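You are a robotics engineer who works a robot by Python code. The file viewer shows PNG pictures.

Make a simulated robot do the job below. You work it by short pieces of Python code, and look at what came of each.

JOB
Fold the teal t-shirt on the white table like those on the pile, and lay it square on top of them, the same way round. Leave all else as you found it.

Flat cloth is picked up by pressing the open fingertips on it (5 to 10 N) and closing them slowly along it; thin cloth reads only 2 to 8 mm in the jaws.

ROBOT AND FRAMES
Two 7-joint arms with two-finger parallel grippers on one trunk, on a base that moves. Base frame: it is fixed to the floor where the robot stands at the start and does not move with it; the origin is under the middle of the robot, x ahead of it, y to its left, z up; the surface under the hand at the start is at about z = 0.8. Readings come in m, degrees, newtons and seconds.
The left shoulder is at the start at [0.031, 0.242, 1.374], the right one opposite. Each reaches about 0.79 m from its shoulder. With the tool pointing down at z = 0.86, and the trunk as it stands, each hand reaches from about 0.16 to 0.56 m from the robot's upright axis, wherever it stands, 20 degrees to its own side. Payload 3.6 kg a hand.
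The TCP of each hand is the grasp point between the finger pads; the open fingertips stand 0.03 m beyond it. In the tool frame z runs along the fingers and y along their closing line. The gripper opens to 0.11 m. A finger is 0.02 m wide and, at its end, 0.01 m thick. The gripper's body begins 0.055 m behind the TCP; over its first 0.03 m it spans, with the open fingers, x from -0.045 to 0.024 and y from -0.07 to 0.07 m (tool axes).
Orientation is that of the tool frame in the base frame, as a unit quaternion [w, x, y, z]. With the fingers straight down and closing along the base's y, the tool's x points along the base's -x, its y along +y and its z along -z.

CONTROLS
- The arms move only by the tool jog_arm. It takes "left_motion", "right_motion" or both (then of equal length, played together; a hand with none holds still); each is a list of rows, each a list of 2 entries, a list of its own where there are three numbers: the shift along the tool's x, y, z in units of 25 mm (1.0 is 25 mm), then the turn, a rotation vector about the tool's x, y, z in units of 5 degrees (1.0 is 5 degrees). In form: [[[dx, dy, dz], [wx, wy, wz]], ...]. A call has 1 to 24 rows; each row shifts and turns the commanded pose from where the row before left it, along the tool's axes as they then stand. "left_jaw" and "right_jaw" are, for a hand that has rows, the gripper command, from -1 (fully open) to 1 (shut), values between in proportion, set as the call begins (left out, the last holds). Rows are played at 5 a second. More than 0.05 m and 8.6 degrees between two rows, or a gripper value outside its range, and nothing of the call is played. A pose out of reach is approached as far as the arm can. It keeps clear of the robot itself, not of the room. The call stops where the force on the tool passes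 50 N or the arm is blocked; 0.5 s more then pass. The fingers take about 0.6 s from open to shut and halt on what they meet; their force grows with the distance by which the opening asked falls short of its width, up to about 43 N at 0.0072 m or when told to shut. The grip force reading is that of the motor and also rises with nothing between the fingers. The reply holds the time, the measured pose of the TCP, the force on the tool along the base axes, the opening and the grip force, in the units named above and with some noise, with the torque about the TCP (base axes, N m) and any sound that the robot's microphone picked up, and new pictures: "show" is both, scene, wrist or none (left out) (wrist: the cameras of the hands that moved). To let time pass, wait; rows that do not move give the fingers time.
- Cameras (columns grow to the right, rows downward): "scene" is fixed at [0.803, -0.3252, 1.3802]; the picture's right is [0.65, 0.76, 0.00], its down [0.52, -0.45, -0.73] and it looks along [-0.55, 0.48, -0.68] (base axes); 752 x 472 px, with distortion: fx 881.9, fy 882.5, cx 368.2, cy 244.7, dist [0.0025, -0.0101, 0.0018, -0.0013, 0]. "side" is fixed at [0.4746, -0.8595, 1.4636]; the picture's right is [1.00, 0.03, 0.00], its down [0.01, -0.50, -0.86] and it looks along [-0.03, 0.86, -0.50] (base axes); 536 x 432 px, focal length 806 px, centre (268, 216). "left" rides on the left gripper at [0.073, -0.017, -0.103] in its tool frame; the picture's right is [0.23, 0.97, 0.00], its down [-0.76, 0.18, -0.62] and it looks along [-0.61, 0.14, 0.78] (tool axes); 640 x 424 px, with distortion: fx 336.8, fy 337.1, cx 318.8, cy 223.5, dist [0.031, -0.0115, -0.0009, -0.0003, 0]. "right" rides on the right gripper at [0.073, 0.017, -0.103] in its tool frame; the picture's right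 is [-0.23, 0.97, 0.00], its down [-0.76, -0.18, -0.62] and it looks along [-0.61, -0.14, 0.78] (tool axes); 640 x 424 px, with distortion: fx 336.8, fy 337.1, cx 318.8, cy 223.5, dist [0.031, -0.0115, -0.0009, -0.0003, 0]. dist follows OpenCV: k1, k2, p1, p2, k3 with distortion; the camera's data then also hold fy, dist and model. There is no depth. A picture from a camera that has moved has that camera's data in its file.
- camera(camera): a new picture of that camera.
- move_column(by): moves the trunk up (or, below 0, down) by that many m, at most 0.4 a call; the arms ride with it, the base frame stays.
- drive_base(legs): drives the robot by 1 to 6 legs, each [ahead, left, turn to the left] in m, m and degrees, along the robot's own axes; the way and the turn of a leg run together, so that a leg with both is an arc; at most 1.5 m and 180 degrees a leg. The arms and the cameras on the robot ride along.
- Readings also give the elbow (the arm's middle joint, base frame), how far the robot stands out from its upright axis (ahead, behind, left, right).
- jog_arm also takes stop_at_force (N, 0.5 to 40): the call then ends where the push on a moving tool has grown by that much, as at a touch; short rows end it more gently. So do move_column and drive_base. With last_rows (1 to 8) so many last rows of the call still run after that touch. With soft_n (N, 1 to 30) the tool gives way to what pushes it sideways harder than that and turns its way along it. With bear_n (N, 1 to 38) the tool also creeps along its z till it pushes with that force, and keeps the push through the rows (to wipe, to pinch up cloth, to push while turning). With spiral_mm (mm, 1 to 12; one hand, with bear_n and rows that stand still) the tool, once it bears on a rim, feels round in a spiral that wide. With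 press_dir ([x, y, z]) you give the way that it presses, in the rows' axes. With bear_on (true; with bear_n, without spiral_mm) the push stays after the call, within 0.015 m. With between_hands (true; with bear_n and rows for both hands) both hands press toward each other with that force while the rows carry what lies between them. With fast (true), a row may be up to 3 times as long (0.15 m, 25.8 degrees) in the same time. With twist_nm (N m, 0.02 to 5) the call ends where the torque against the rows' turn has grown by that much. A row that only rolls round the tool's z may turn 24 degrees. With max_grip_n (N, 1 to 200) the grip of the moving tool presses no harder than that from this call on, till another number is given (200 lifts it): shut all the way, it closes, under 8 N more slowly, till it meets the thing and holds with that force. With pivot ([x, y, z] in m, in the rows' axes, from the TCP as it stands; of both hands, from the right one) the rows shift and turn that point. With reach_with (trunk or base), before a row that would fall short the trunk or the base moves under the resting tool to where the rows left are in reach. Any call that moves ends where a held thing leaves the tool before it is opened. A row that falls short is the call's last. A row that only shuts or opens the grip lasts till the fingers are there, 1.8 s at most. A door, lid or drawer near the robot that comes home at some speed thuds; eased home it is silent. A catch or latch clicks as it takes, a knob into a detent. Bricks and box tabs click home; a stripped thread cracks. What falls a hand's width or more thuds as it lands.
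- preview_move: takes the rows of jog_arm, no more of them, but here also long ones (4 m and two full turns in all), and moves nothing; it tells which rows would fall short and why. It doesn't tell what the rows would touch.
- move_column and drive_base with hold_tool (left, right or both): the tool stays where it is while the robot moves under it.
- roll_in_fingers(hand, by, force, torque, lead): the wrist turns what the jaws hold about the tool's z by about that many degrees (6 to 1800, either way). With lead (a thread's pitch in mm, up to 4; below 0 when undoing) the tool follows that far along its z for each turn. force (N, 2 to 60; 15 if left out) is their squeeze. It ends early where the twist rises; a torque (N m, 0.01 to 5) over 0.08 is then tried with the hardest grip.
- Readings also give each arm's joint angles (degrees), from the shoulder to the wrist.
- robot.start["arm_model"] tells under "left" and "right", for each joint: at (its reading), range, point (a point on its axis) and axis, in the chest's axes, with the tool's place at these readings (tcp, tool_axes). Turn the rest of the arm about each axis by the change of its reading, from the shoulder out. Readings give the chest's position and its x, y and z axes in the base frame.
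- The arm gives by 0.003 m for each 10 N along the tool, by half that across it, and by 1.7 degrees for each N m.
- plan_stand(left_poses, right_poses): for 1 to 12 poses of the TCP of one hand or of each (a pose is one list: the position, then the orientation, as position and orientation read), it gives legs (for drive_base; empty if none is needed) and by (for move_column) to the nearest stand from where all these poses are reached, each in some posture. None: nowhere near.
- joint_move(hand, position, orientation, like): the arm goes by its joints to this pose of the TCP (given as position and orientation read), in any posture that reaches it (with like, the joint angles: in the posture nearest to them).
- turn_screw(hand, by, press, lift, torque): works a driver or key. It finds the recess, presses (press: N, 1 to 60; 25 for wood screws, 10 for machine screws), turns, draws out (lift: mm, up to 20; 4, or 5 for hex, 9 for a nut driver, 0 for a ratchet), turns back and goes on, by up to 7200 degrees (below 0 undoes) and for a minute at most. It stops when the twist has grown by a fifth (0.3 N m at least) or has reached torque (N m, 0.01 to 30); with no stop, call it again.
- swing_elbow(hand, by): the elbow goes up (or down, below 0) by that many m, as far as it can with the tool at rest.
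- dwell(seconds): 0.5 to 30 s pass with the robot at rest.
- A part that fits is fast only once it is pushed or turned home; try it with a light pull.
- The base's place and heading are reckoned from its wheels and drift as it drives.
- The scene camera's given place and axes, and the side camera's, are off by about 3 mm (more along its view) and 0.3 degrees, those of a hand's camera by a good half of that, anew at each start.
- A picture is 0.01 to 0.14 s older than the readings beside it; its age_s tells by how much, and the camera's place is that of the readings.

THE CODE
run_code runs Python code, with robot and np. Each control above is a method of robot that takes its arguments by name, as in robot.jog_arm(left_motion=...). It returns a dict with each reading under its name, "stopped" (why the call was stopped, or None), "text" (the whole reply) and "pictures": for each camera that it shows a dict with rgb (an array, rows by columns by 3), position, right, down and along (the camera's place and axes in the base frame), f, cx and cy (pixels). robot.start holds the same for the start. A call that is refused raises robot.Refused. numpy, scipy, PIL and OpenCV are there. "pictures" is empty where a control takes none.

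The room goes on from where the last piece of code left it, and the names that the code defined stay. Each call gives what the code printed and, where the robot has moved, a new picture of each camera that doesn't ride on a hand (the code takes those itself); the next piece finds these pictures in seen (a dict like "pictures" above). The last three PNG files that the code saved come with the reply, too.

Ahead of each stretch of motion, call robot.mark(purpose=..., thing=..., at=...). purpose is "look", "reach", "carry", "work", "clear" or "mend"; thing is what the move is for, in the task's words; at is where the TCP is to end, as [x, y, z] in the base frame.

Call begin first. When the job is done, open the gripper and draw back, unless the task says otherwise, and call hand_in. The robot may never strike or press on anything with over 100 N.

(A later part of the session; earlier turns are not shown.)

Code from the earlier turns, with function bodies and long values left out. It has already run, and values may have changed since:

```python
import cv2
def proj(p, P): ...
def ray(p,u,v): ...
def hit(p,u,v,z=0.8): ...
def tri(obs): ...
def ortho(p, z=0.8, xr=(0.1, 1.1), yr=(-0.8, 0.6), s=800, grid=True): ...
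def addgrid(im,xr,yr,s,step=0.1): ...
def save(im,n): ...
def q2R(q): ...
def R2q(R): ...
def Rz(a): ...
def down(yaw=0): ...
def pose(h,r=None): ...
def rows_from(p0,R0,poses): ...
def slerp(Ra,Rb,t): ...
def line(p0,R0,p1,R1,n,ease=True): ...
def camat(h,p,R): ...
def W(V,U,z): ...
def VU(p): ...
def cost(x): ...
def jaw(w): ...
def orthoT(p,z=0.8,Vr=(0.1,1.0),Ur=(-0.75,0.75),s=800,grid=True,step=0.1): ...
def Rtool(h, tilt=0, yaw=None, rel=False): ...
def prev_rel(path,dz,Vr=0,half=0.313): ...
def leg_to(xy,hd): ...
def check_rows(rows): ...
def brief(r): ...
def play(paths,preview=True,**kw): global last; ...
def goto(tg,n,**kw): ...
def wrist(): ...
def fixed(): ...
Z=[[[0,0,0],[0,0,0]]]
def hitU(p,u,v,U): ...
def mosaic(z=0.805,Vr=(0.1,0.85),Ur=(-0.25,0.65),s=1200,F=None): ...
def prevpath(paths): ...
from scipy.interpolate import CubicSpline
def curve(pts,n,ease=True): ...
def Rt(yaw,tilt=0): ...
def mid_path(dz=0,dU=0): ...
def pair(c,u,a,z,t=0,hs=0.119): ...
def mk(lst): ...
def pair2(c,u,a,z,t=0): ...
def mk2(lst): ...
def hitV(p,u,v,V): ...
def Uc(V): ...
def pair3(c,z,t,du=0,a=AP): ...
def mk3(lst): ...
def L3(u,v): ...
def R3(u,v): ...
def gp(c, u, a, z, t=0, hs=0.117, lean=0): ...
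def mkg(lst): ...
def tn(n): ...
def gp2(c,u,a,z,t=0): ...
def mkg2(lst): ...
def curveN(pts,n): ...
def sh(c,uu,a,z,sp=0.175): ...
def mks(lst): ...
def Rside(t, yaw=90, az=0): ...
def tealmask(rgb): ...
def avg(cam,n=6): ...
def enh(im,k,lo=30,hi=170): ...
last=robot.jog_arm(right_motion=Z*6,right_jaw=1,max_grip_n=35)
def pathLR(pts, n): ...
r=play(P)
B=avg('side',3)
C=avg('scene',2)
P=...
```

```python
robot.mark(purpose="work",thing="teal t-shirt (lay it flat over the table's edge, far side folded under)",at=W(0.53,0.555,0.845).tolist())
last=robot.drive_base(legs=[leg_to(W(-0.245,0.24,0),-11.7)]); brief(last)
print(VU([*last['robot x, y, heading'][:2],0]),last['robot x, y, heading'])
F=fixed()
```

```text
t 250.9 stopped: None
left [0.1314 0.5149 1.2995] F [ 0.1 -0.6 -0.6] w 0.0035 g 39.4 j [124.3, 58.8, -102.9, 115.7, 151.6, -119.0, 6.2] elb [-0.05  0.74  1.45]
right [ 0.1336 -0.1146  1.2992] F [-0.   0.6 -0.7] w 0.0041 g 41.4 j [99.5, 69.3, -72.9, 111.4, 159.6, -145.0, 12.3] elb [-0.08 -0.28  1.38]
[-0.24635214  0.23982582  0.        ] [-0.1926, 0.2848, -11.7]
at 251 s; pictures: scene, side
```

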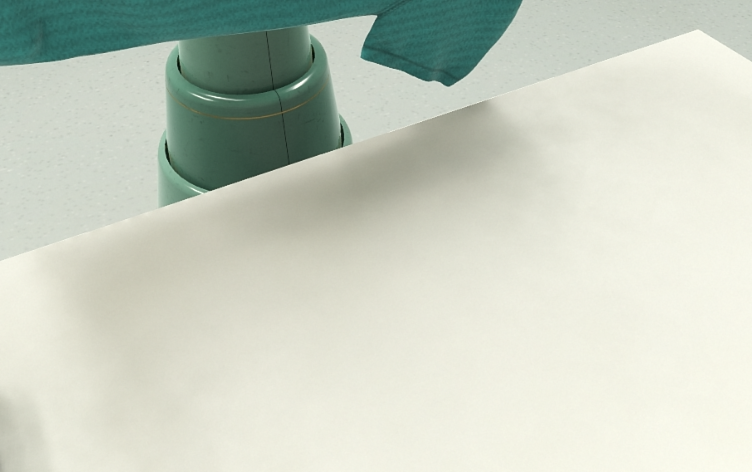

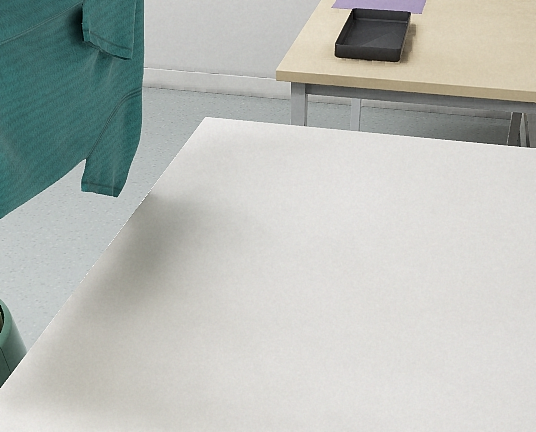

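```python
P=pathLR([(0.132,1.2995,0,0.515,-0.1146),(0.108,1.19,0,0.535,-0.096),(0.10,1.085,0,0.556,-0.076)],10)
r=play(P)
if r:
    last=robot.move_column(by=-0.10); brief(last); print(last['chest position'])
    F=fixed()
```

```text
left 10 (0.028, 0.4)
right 10 (0.028, 0.4)
t 256.7 stopped: None
left [0.0994 0.5557 1.0852] F [ 0.3 -0.8 -0.5] w 0.0035 g 39.5 j [92.3, 70.7, -106.6, 125.3, 107.3, -91.6, -7.1] elb [-0.08  0.77  1.35]
right [ 0.099  -0.0758  1.0855] F [ 0.   0.4 -0.8] w 0.0041 g 41.6 j [65.7, 71.9, -76.2, 125.2, 108.9, -102.9, -5.0] elb [-0.1  -0.29  1.31]
t 258.6 stopped: None
left [0.0991 0.5559 0.9862] F [ 0.2 -1.  -0.8] w 0.0035 g 39.6 j [71.2, 73.8, -79.7, 129.6, 108.1, -101.8, -2.5] elb [-0.09  0.78  1.21]
right [ 0.0987 -0.0761  0.9859] F [-0.   0.6 -0.6] w 0.0041 g 41.5 j [58.0, 73.7, -65.0, 129.4, 109.0, -106.3, -2.5] elb [-0.09 -0.29  1.19]
[-0.158, 0.2798, 1.2551]
at 259 s; pictures: scene, side
```

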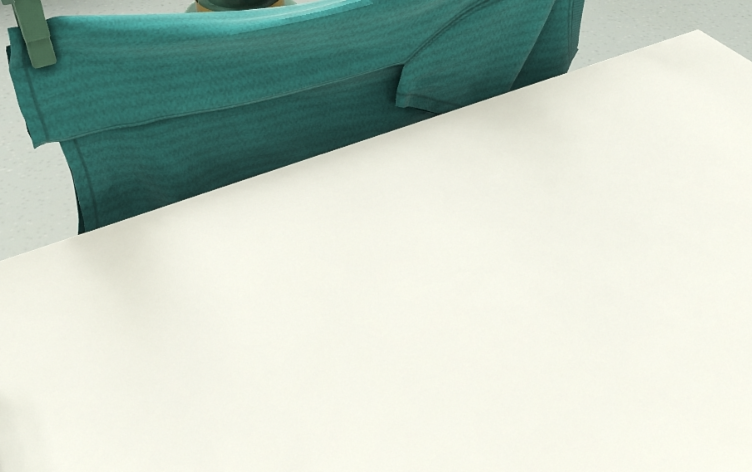

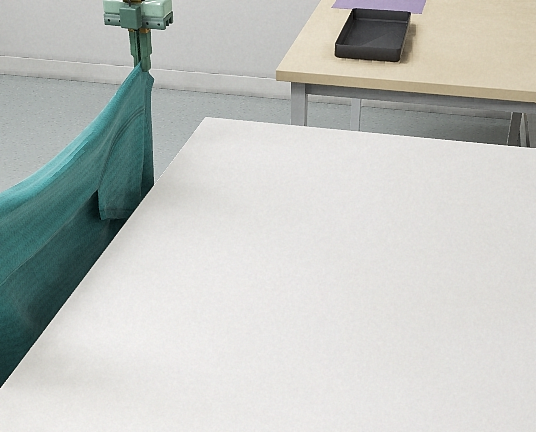

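```python
last=robot.drive_base(legs=[leg_to(W(0.005,0.24,0),-11.7)]); brief(last)
print(VU([*last['robot x, y, heading'][:2],0]),last['robot x, y, heading'],last['chest position'])
F=fixed()
pl,Rl=pose('left'); pr,Rr=pose('right'); a=VU(pl); b=VU(pr)
for Ve,te in [(0.545,18),(0.535,18),(0.525,18),(0.535,12)]:
    P=pathLR([((a[0]+b[0])/2,a[2],0,a[1],b[1]),(0.45,0.935,8,0.559,-0.079),(Ve,0.845,te,0.56,-0.08)],12)
    print(Ve,te,prevpath(P)[:200])
```

```text
t 262.4 stopped: None
left [0.3515 0.5558 0.9852] F [-0.2 -0.7 -0.7] w 0.0035 g 39.9 j [71.2, 73.8, -79.8, 129.5, 108.0, -101.8, -2.6] elb [0.17 0.77 1.21]
right [ 0.353  -0.0756  0.9846] F [-0.   0.6 -0.8] w 0.0041 g 41.8 j [58.0, 73.6, -65.1, 129.3, 108.9, -106.2, -2.5] elb [ 0.16 -0.29  1.19]
[0.00830209 0.2439522  0.        ] [0.0576, 0.2372, -11.6] [0.09, 0.2275, 1.2554]
0.545 18 every row is in reach
0.535 18 every row is in reach
0.525 18 every row is in reach
0.535 12 every row is in reach
at 263 s; pictures: scene, side
```

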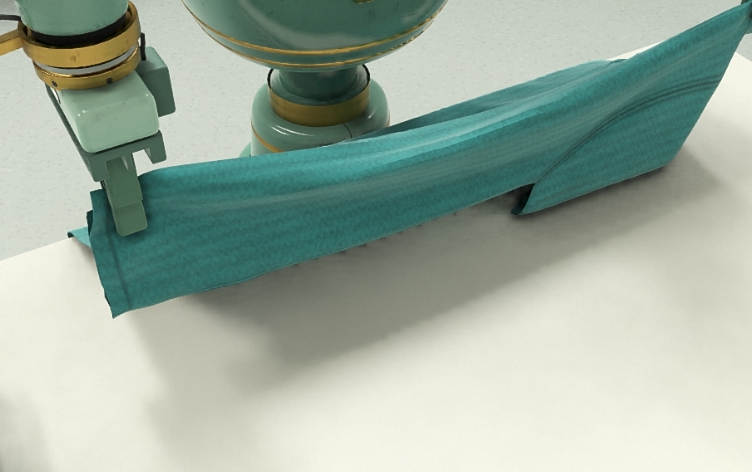

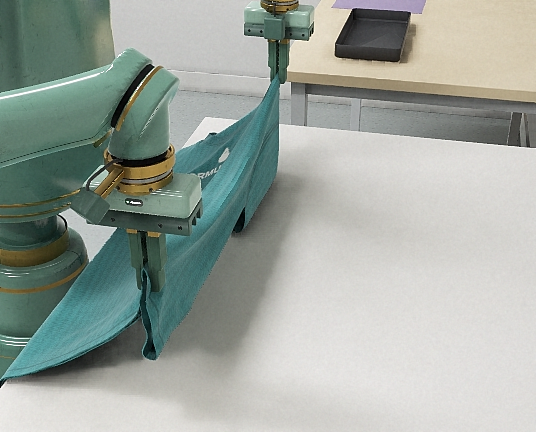

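```python
P=pathLR([((a[0]+b[0])/2,a[2],0,a[1],b[1]),(0.43,0.932,8,0.559,-0.079),(0.545,0.845,18,0.56,-0.08)],12)
r=play(P)
Wp=wrist(); F=fixed()
save(np.hstack([Wp['left']['rgb'],Wp['right']['rgb']]),'wr.png')
save(mosaic(0.808,(0.1,0.65),(-0.2,0.7),1400,F),'mos.png')
```

```text
left 12 (0.025, 2.0)
right 12 (0.025, 2.0)
t 266.8 stopped: None
left [0.5443 0.5604 0.8454] F [-0.6 -0.8 -0.3] w 0.0035 g 39.5 j [69.5, 22.5, -78.2, 32.3, 112.9, -107.0, -46.9] elb [0.33 0.58 1.13]
right [ 0.5443 -0.0802  0.8452] F [-0.8  0.9  0.2] w 0.0041 g 41.8 j [66.3, 22.6, -66.9, 32.9, 105.0, -111.4, -45.5] elb [ 0.33 -0.09  1.12]
at 267 s; pictures: scene, side, wr.png, mos.png
```

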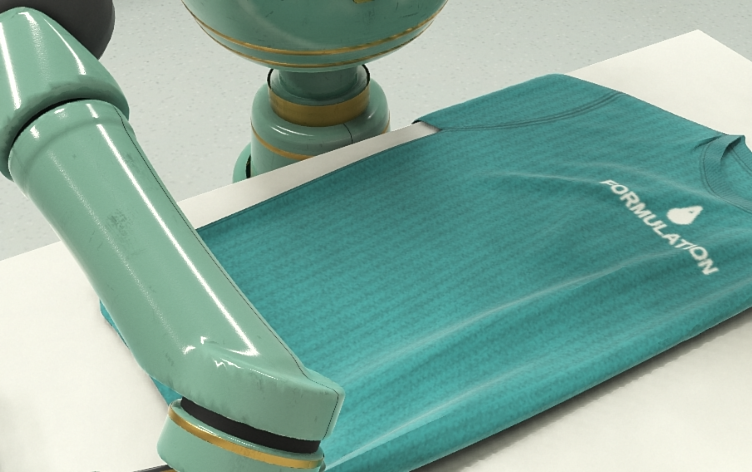

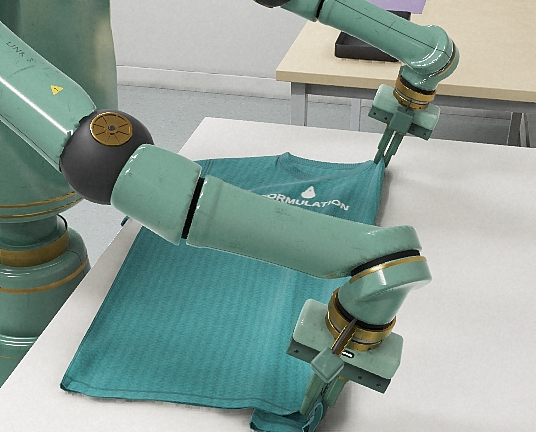

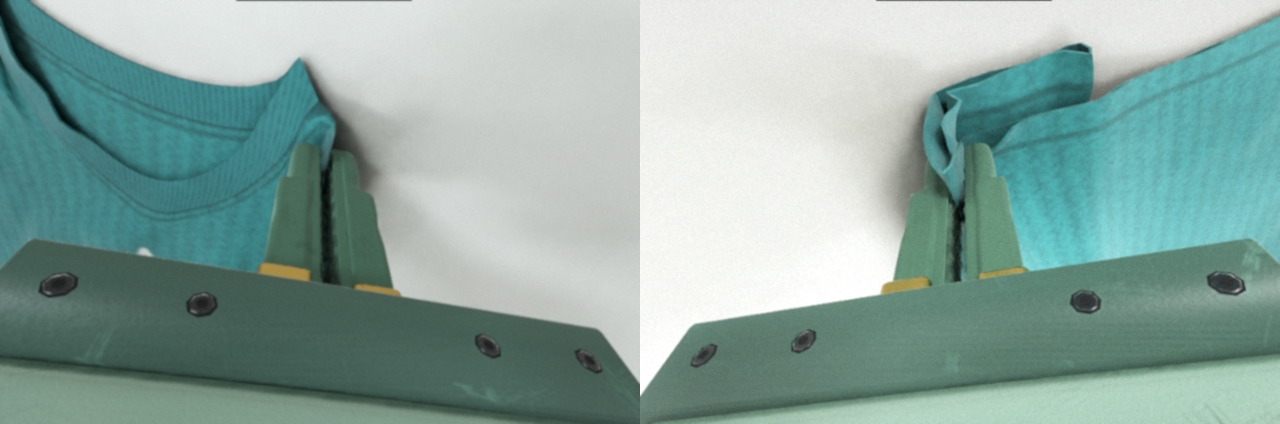

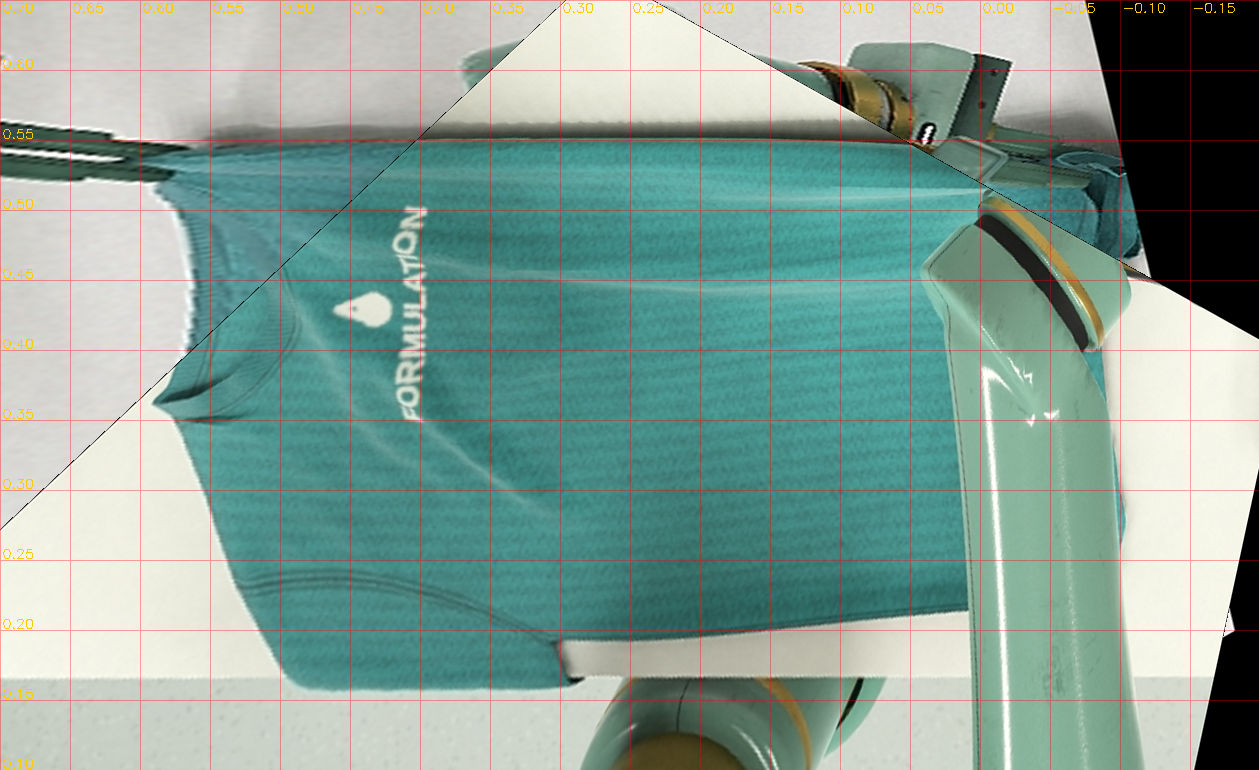

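```python
robot.mark(purpose="clear",thing="teal t-shirt",at=W(0.54,0.56,0.89).tolist())
pl,Rl=pose('left'); pr,Rr=pose('right')
P=pathLR([(0.5443,0.8452,18,0.5604,-0.0802),(0.549,0.865,14,0.5604,-0.0802),(0.53,0.90,6,0.56,-0.08),(0.43,0.925,0,0.553,-0.078),(0.32,0.91,0,0.54,-0.074)],13)
P={h:[pose(h)]*3+P[h] for h in P}
r=play(P,left_jaw=jaw(0.028),right_jaw=jaw(0.028))
Wp=wrist(); F=fixed()
save(np.hstack([Wp['left']['rgb'],Wp['right']['rgb']]),'wr.png')
save(mosaic(0.81,(0.1,0.65),(-0.2,0.7),1400,F),'mos.png')
save(orthoT(F['side'],0.81,(0.1,0.65),(-0.2,0.7),1400,step=0.05),'o1.png')
```

```text
left 16 (0.028, 4.1)
right 16 (0.028, 4.1)
t 271.2 stopped: None
left [0.3198 0.5402 0.9101] F [ 0.2 -0.3 -0.1] w 0.0275 g 0.1 j [59.5, 71.1, -84.1, 129.9, 89.9, -91.6, -1.9] elb [0.16 0.77 1.18]
right [ 0.3195 -0.0748  0.9099] F [-0.1 -0.2  0. ] w 0.0281 g 0.0 j [44.5, 73.9, -67.9, 129.6, 90.0, -92.9, -5.9] elb [ 0.14 -0.29  1.17]
at 271 s; pictures: scene, side, wr.png, mos.png, o1.png
```

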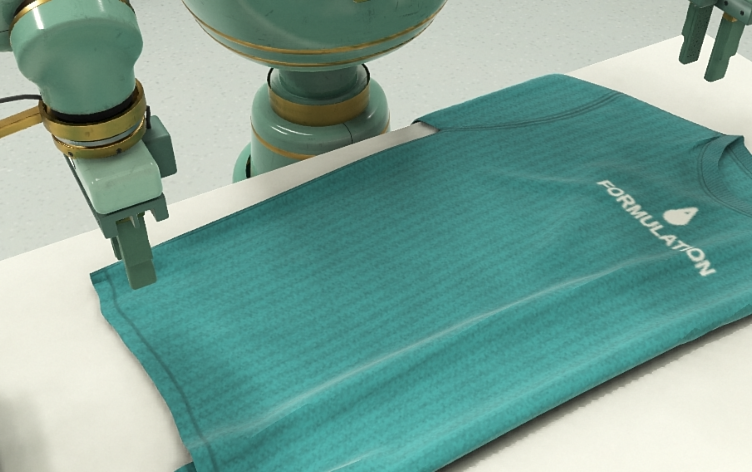

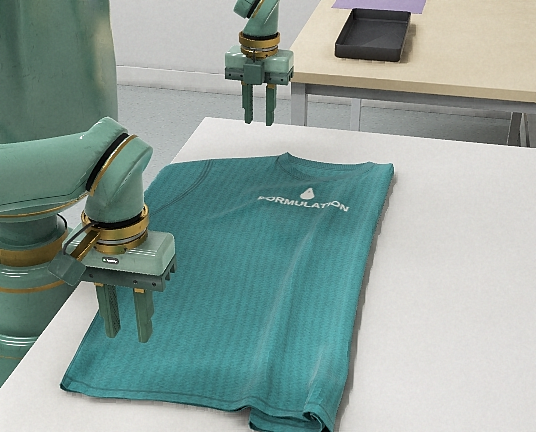

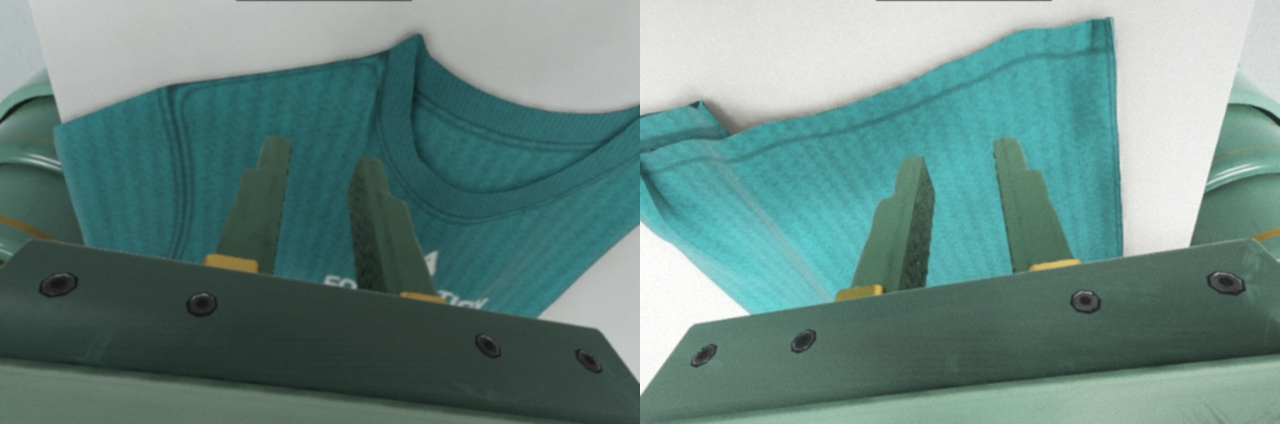

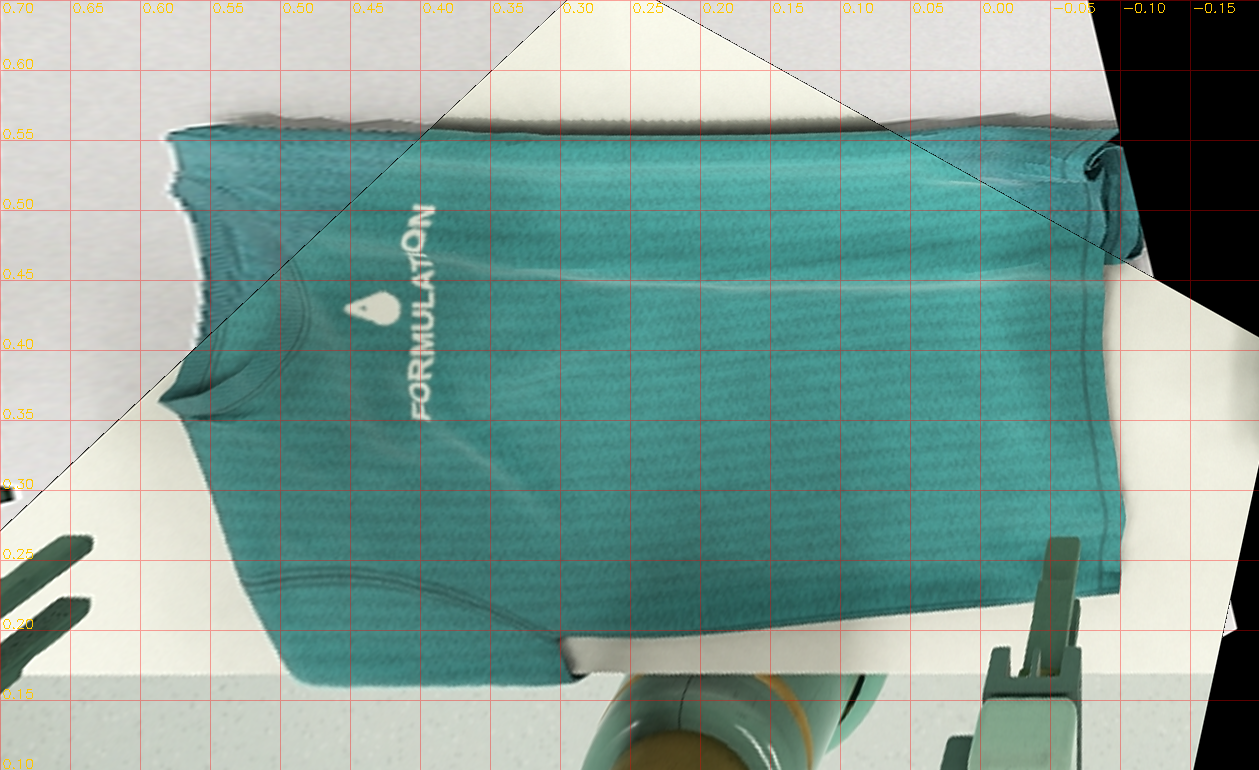

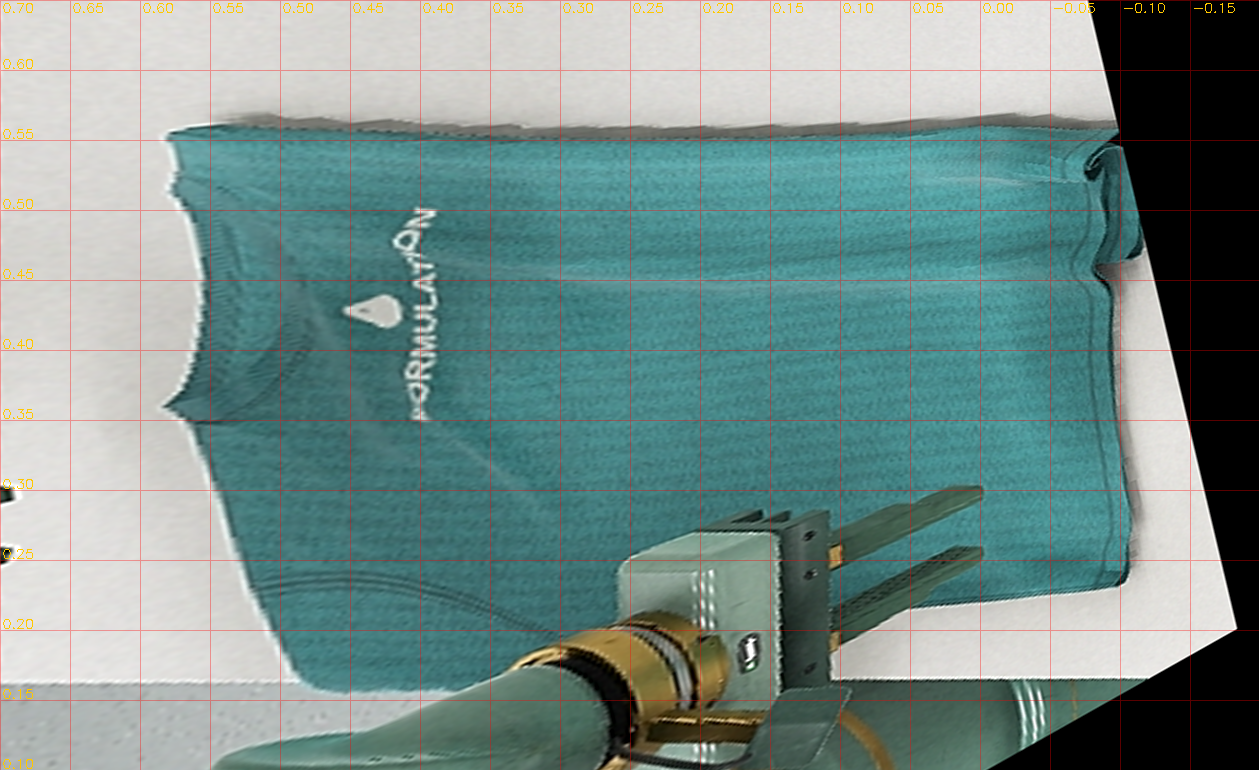

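```python
a=orthoT(Wp['left'],0.806,(0.18,0.48),(0.42,0.64),3000,step=0.02); b=orthoT(Wp['right'],0.806,(0.18,0.48),(-0.16,0.06),3000,step=0.02)
save(np.hstack([a,b]),'o1.png')
pl,Rl=pose('left'); pr,Rr=pose('right')
P={'left':line(pl,Rl,W(0.297,0.529,0.833),Rl,4),'right':line(pr,Rr,W(0.312,-0.077,0.833),Rr,4)}
print(prevpath(P))
Q=pathLR([(0.304,0.833,0,0.529,-0.077),(0.34,0.94,0,0.535,-0.08),(0.43,1.035,0,0.54,-0.08),(0.53,1.068,0,0.54,-0.08)],8)
Q2=pathLR([(0.53,1.068,0,0.54,-0.08),(0.41,0.955,-9,0.54,-0.08),(0.292,0.845,-18,0.54,-0.08)],10)
print(prevpath({h:P[h]+Q[h]+Q2[h] for h in P}))
```

```text
every row is in reach
every row is in reach
at 271 s; pictures: scene, side, o1.png
```

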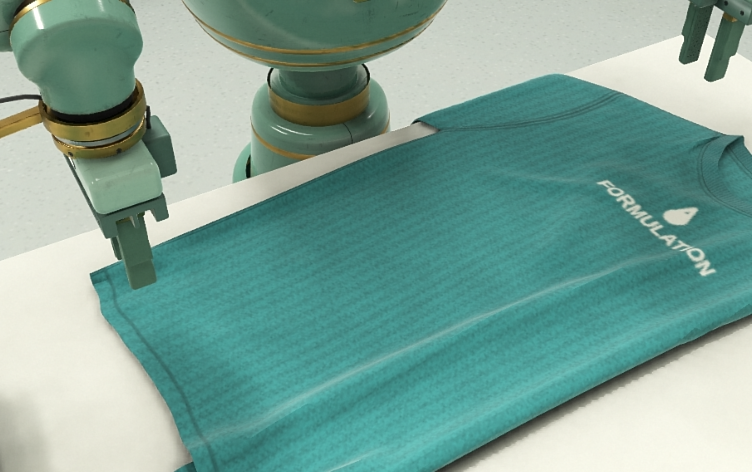

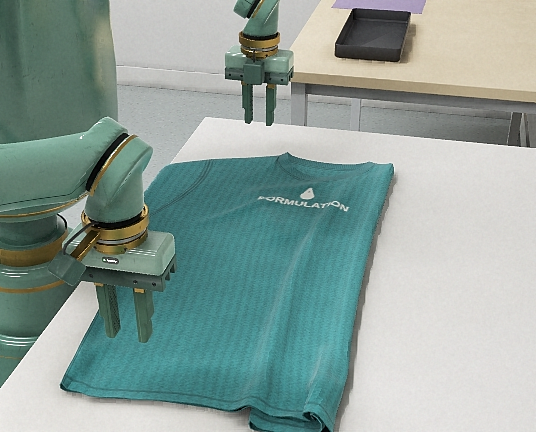

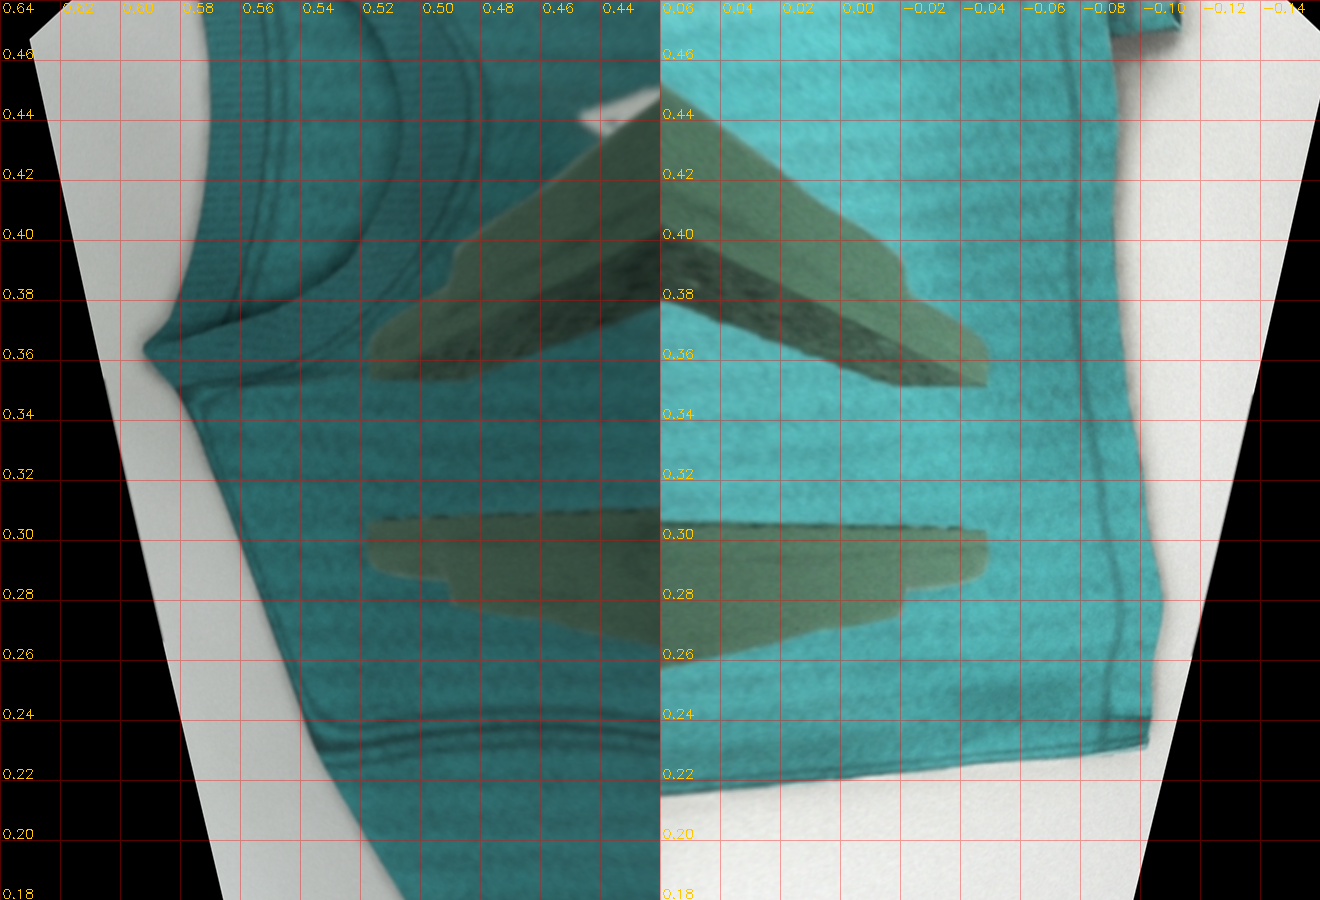

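```python
robot.mark(purpose="reach",thing="teal t-shirt (near fold line)",at=W(0.297,0.536,0.833).tolist())
r=goto({'left':(W(0.297,0.536,0.839),Rtool('left',0)),'right':(W(0.312,-0.081,0.839),Rtool('right',0))},6,left_jaw=jaw(0.048),right_jaw=jaw(0.048))
last=robot.jog_arm(left_motion=Z*6,right_motion=Z*6,bear_n=7); brief(last)
last=robot.jog_arm(left_motion=Z*6,right_motion=Z*6,bear_n=7,left_jaw=1,right_jaw=1,max_grip_n=7.5); brief(last)
last=robot.jog_arm(left_motion=Z*3,right_motion=Z*3,left_jaw=1,right_jaw=1,max_grip_n=35); brief(last)
Wp=wrist(); F=fixed()
save(np.hstack([Wp['left']['rgb'],Wp['right']['rgb']]),'wr.png')
save(mosaic(0.81,(0.1,0.65),(-0.2,0.7),1400,F),'mos.png')
```

```text
left 6 (0.016, 0.1)
right 6 (0.015, 0.0)
t 272.9 stopped: None
left [0.2965 0.5362 0.8391] F [ 0.1 -0.3  0.1] w 0.0476 g 0.1 j [49.6, 67.8, -87.4, 124.7, 74.7, -81.0, -3.1] elb [0.16 0.76 1.15]
right [ 0.3125 -0.0812  0.839 ] F [ 0.1 -0.1  0. ] w 0.0481 g 0.3 j [36.7, 69.9, -70.7, 121.2, 77.4, -82.4, -11.5] elb [ 0.14 -0.28  1.15]
t 274.2 stopped: None
left [0.297  0.5359 0.8326] F [ 0.5 -0.1  6.3] w 0.0476 g 0.0 j [48.8, 67.2, -87.5, 123.6, 73.3, -79.9, -3.4] elb [0.16 0.76 1.15]
right [ 0.3125 -0.0809  0.8331] F [-0.7 -0.7  7.3] w 0.0481 g 0.1 j [36.3, 69.2, -70.9, 120.2, 76.6, -81.9, -11.9] elb [ 0.14 -0.28  1.14]
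t 278.7 stopped: None
left [0.2969 0.5355 0.8327] F [-0.6  0.1  5.9] w 0.0041 g 11.0 j [48.9, 67.0, -87.4, 123.6, 73.7, -80.5, -3.4] elb [0.16 0.76 1.15]
right [ 0.3128 -0.0808  0.8331] F [-0.5 -0.7  6.8] w 0.0043 g 8.9 j [36.3, 69.1, -70.8, 120.1, 76.9, -81.9, -12.1] elb [ 0.14 -0.28  1.14]
t 279.4 stopped: None
left [0.2969 0.5355 0.8327] F [-0.8  0.3  6.8] w 0.0032 g 42.8 j [48.9, 67.1, -87.4, 123.6, 73.6, -80.4, -3.4] elb [0.16 0.76 1.15]
right [ 0.3126 -0.0809  0.8331] F [ 1.3 -0.1  8.2] w 0.0035 g 43.1 j [36.2, 69.2, -70.8, 120.2, 76.5, -81.7, -12.0] elb [ 0.14 -0.28  1.14]
at 279 s; pictures: scene, side, wr.png, mos.png
```

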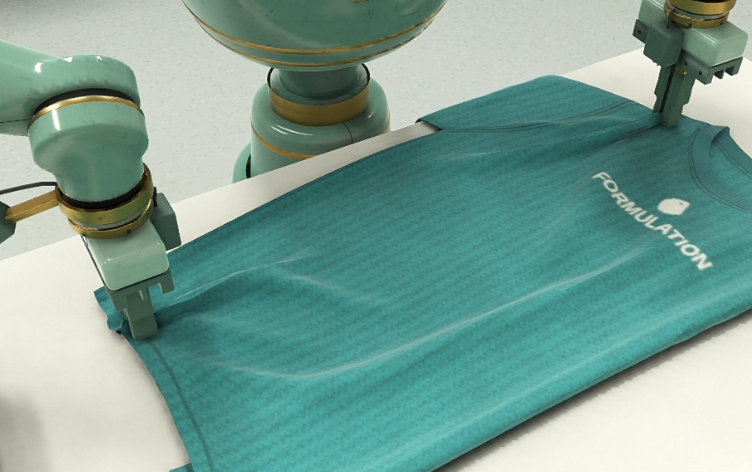

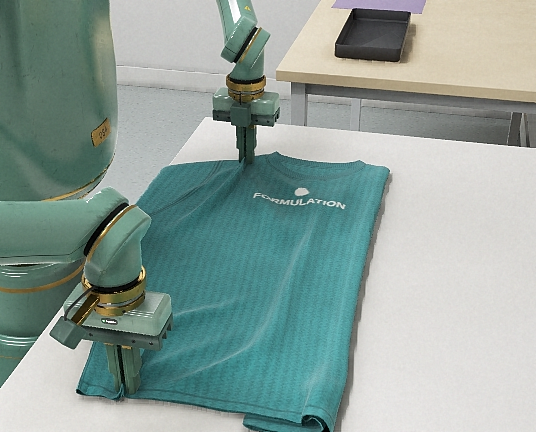

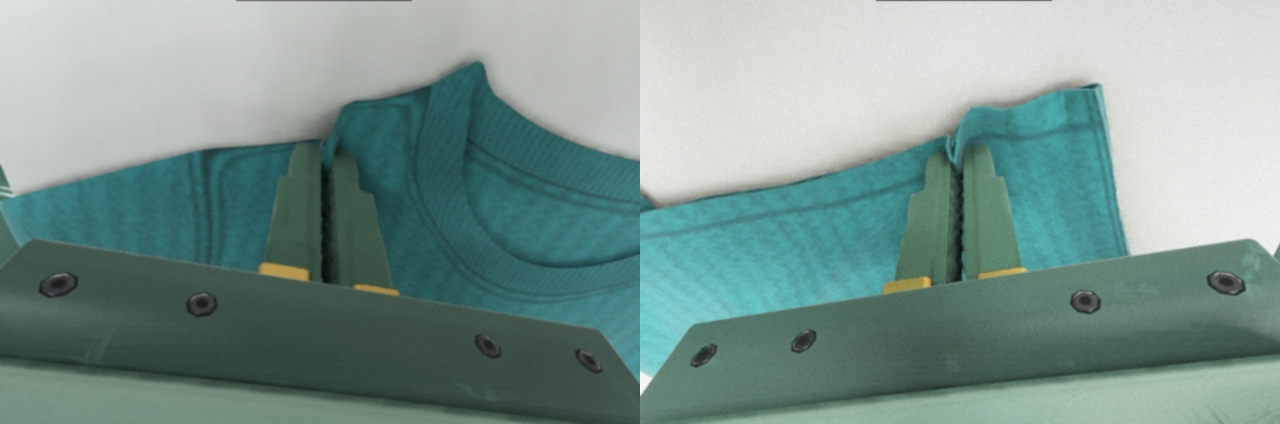

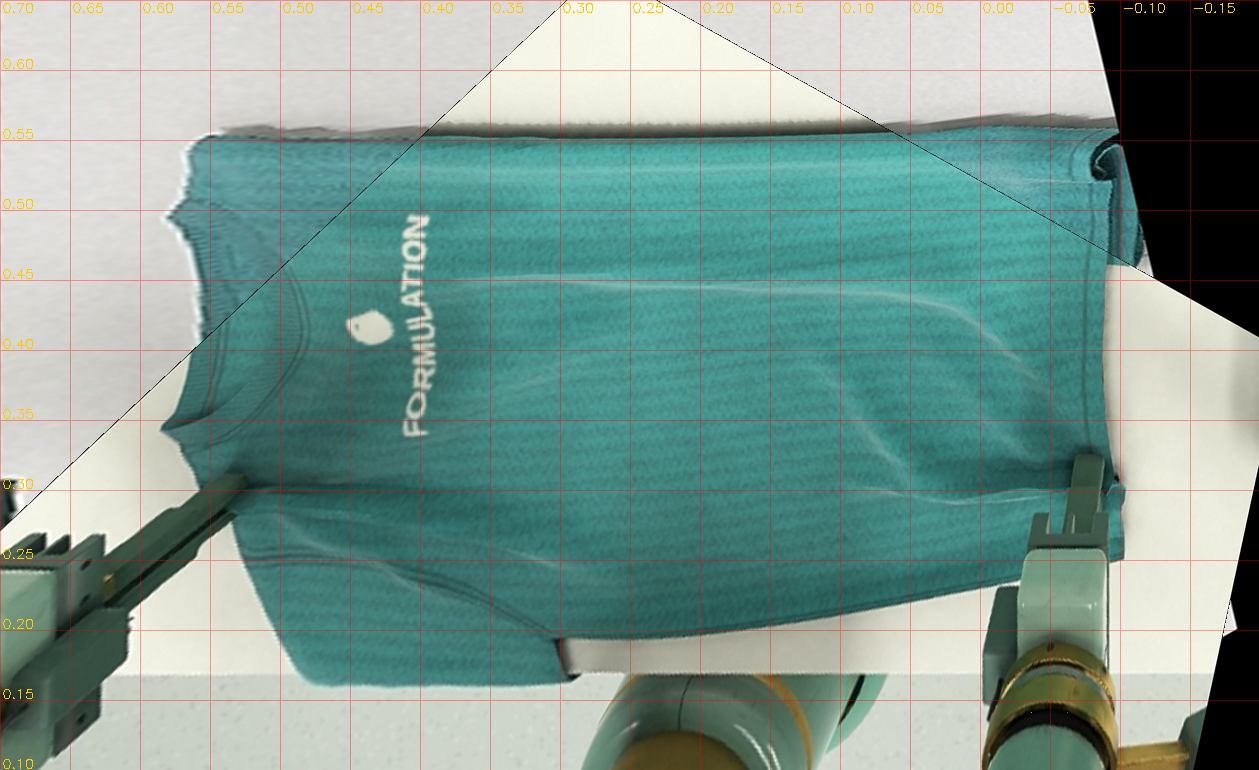

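```python
robot.mark(purpose="work",thing="teal t-shirt (fold the near side under)",at=W(0.294,0.538,0.845).tolist())
def pathLR2(pts,n):
    # pts: VL,VR,z,tilt,UL,UR
    pts=np.array(pts,float); d=np.r_[0,np.cumsum(np.linalg.norm(np.diff(pts[:,1:3],axis=0),axis=1))]; d/=d[-1]
    c=CubicSpline(d,pts,bc_type='natural')(tn(n))
    return {'left':[(W(x[0],x[4],x[2]),Rtool('left',x[3])) for x in c],'right':[(W(x[1],x[5],x[2]),Rtool('right',x[3])) for x in c]}
P=pathLR2([(0.297,0.3126,0.833,0,0.5355,-0.081),(0.325,0.339,0.875,0,0.537,-0.082),(0.42,0.43,0.97,0,0.539,-0.084),(0.52,0.526,1.058,0,0.539,-0.084)],14)
r=play(P)
Wp=wrist(); F=fixed()
save(np.hstack([Wp['left']['rgb'],Wp['right']['rgb']]),'wr.png')
save(cv2.resize(F['side']['rgb'],None,fx=2.4,fy=2.4,interpolation=cv2.INTER_CUBIC),'sd.png')
```

```text
left 14 (0.029, 0.1)
right 14 (0.029, 0.2)
t 282.7 stopped: None
left [0.5208 0.5407 1.0551] F [-0.1 -0.8 -0.8] w 0.0032 g 42.7 j [85.3, 49.5, -76.9, 90.6, 122.9, -117.3, -10.7] elb [0.28 0.7  1.22]
right [ 0.527  -0.0834  1.0539] F [ 0.1  0.2 -0.5] w 0.0035 g 42.1 j [77.7, 49.9, -65.4, 87.8, 122.3, -125.3, -11.5] elb [ 0.28 -0.22  1.2 ]
at 283 s; pictures: scene, side, wr.png, sd.png
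```

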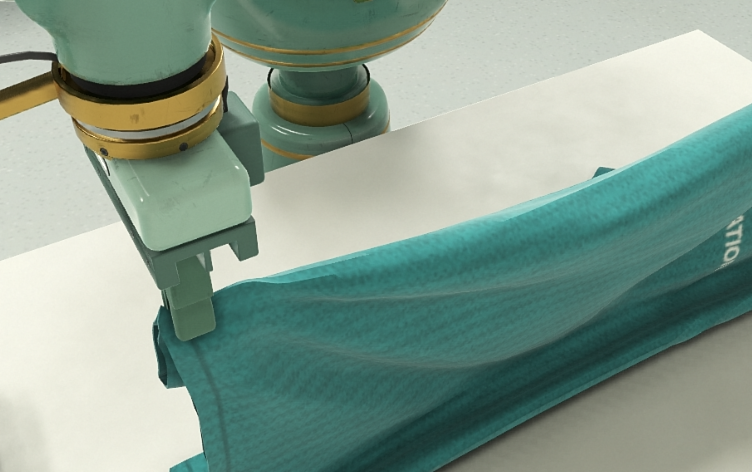

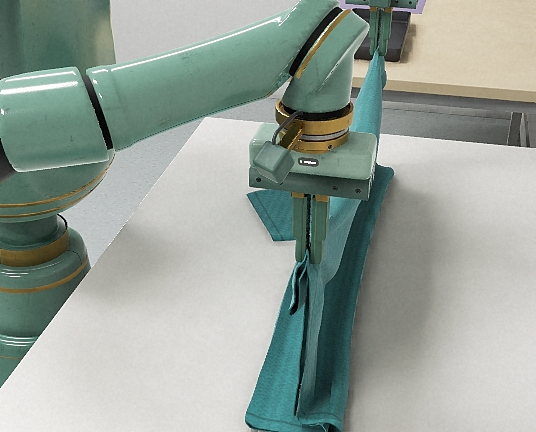

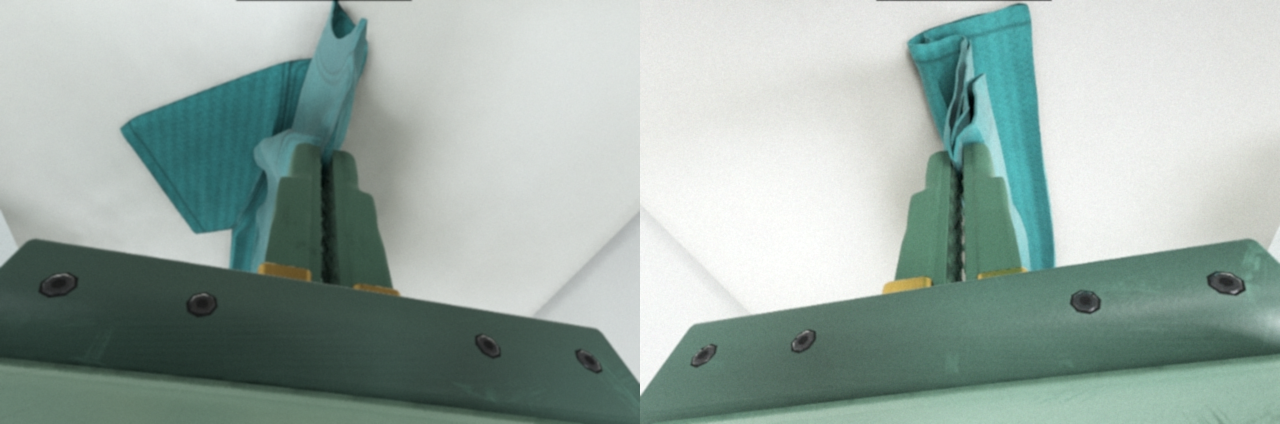

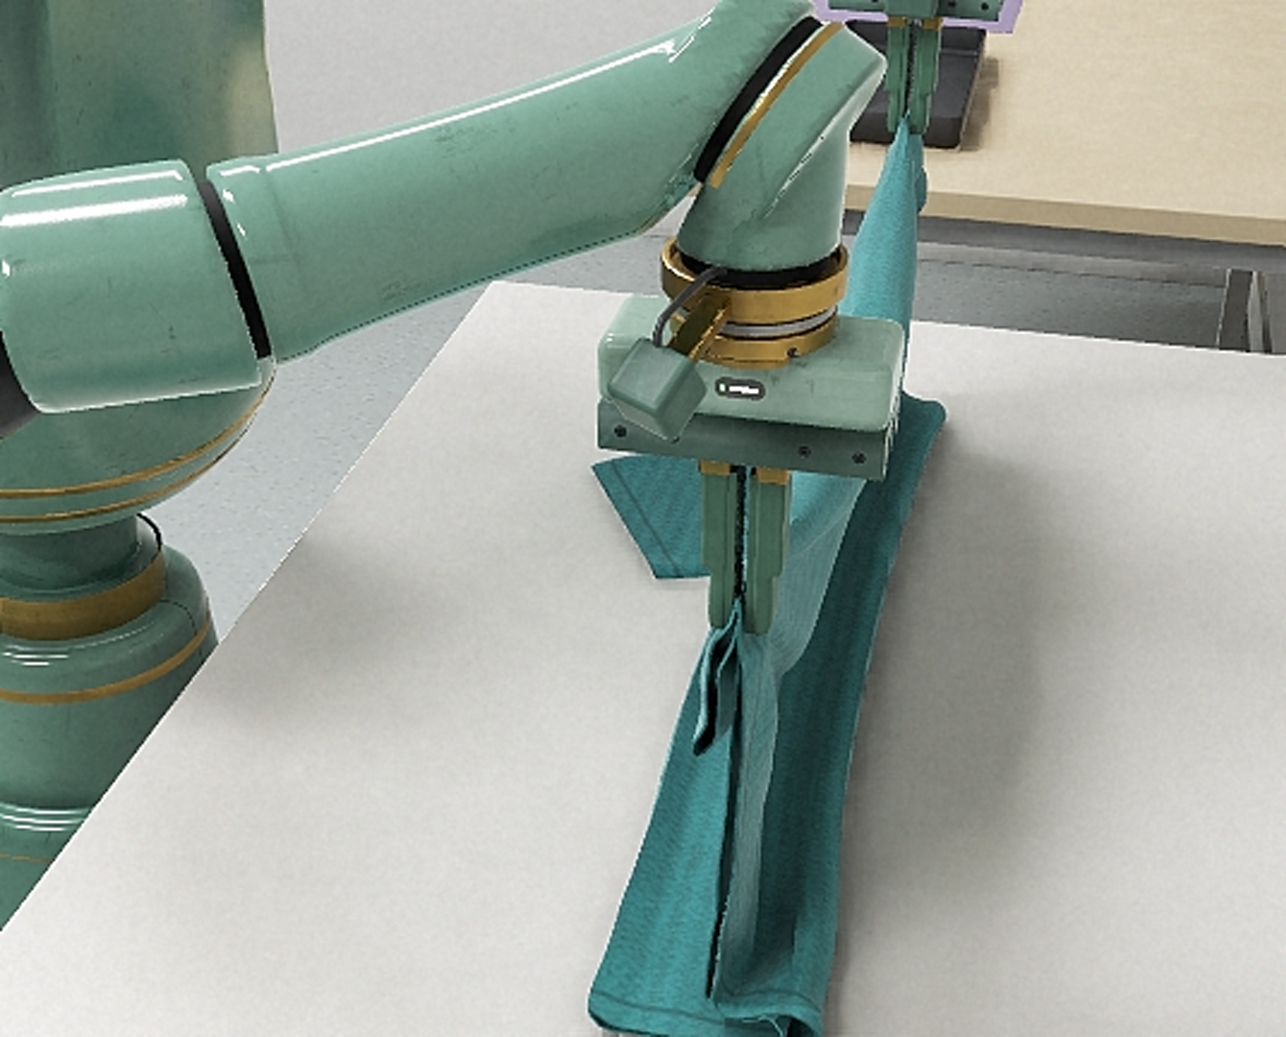

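```python
A=avg('left',4)
save(cv2.resize(A['rgb'][0:290,100:400],None,fx=4,fy=4,interpolation=cv2.INTER_CUBIC),'a.png')
for px in [(121,128),(195,233),(255,150),(232,235)]:
    print(px,np.round(VU(hit(A,*px,0.808)),3),np.round(hitV(A,*px,0.50),3))
for U_,z_ in [(0.41,0.81),(0.41,0.83),(0.5,0.95),(0.28,0.88)]:
    print(U_,z_,[np.round((proj(A,W(V_,U_,z_))-[100,0])*4) for V_ in (0.46,0.48,0.50,0.52)])
```

```text
(121, 128) [0.332 0.421 0.808] [0.5   0.609 1.15 ]
(195, 233) [0.409 0.287 0.808] [0.5   0.599 1.143]
(255, 150) [0.474 0.429 0.808] [0.5   0.588 1.109]
(232, 235) [0.458 0.295 0.808] [0.5   0.585 1.126]
0.41 0.81 [array([563., 651.]), array([632., 665.]), array([701., 679.]), array([768., 693.])]
0.41 0.83 [array([550., 686.]), array([622., 700.]), array([694., 715.]), array([764., 729.])]
0.5 0.95 [array([459., 586.]), array([580., 612.]), array([698., 636.]), array([812., 660.])]
0.28 0.88 [array([ 484., 1131.]), array([ 550., 1141.]), array([ 615., 1151.]), array([ 679., 1160.])]
at 284 s; pictures: a.png
```

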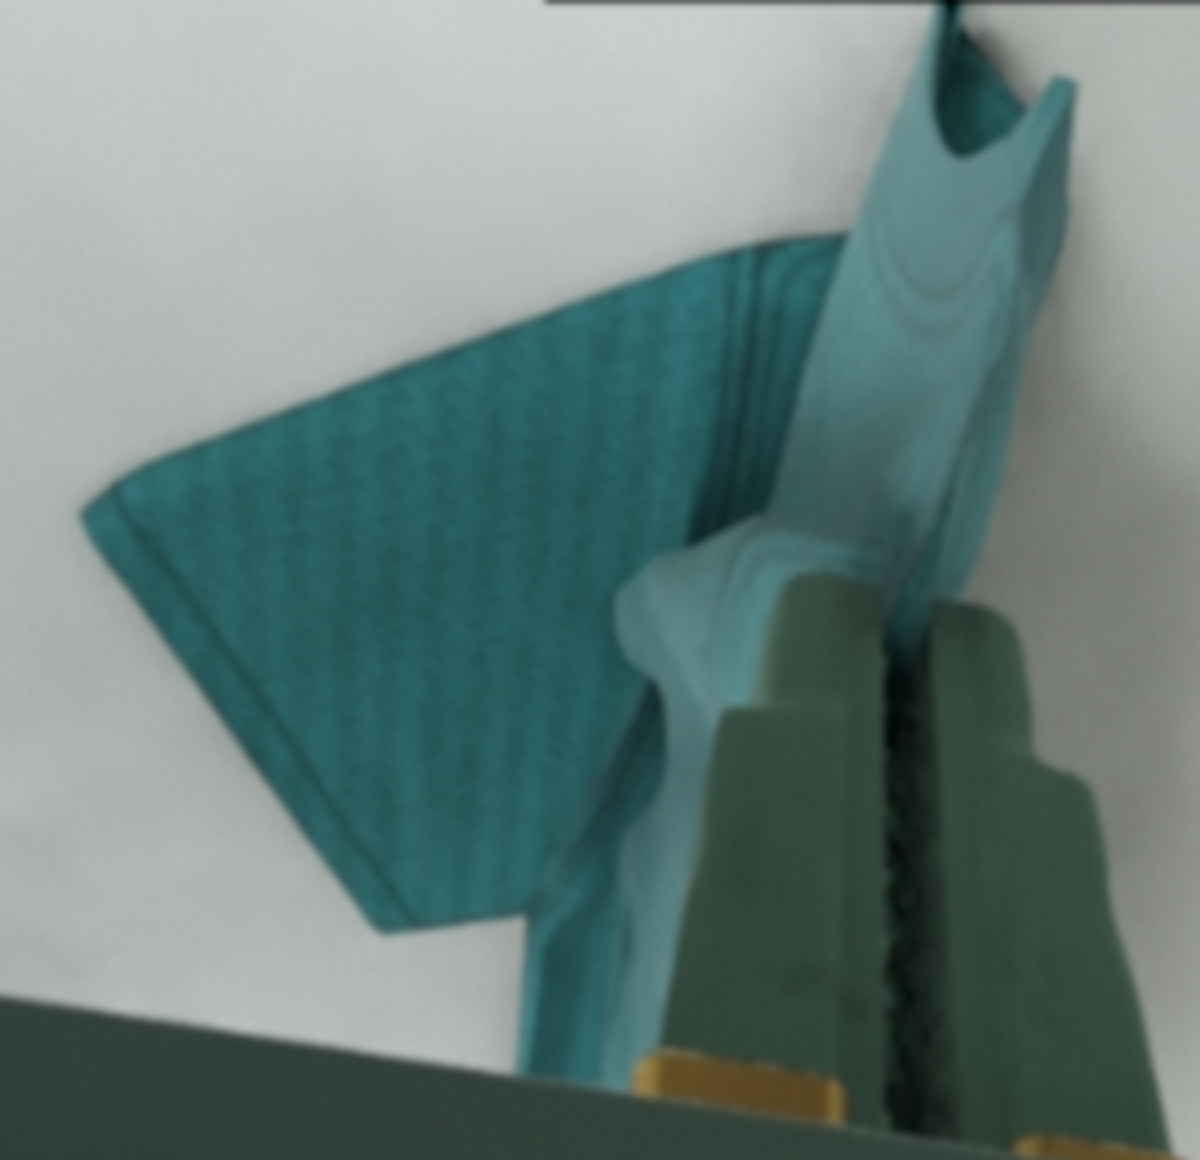

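```python
P1=pathLR2([(0.5208,0.527,1.055,0,0.5407,-0.0834),(0.527,0.532,1.067,0,0.541,-0.084),(0.532,0.536,1.079,0,0.541,-0.085)],3)
P2=pathLR2([(0.532,0.536,1.079,0,0.541,-0.085),(0.415,0.42,0.965,-9,0.541,-0.085),(0.296,0.301,0.846,-18,0.539,-0.084)],15)
P={h:P1[h]+[P1[h][-1]]+P2[h] for h in P1}
r=play(P)
Wp=wrist(); F=fixed()
save(np.hstack([Wp['left']['rgb'],Wp['right']['rgb']]),'wr.png')
save(mosaic(0.815,(0.1,0.65),(-0.2,0.7),1400,F),'mos.png')
save(orthoT(F['side'],0.815,(0.1,0.65),(-0.2,0.7),1400,step=0.05),'o1.png')
```

```text
left 19 (0.028, 1.5)
right 19 (0.028, 1.5)
t 288.2 stopped: None
left [0.2959 0.5377 0.8463] F [0.6 0.  0.3] w 0.0032 g 43.2 j [40.3, 72.8, -86.4, 133.0, 44.3, -73.8, 8.1] elb [0.13 0.77 1.16]
right [ 0.3009 -0.0834  0.8457] F [ 0.4 -0.2  0. ] w 0.0035 g 42.5 j [27.1, 76.8, -71.9, 131.3, 44.2, -68.8, 0.8] elb [ 0.11 -0.3   1.17]
at 288 s; pictures: scene, side, wr.png, mos.png, o1.png
```

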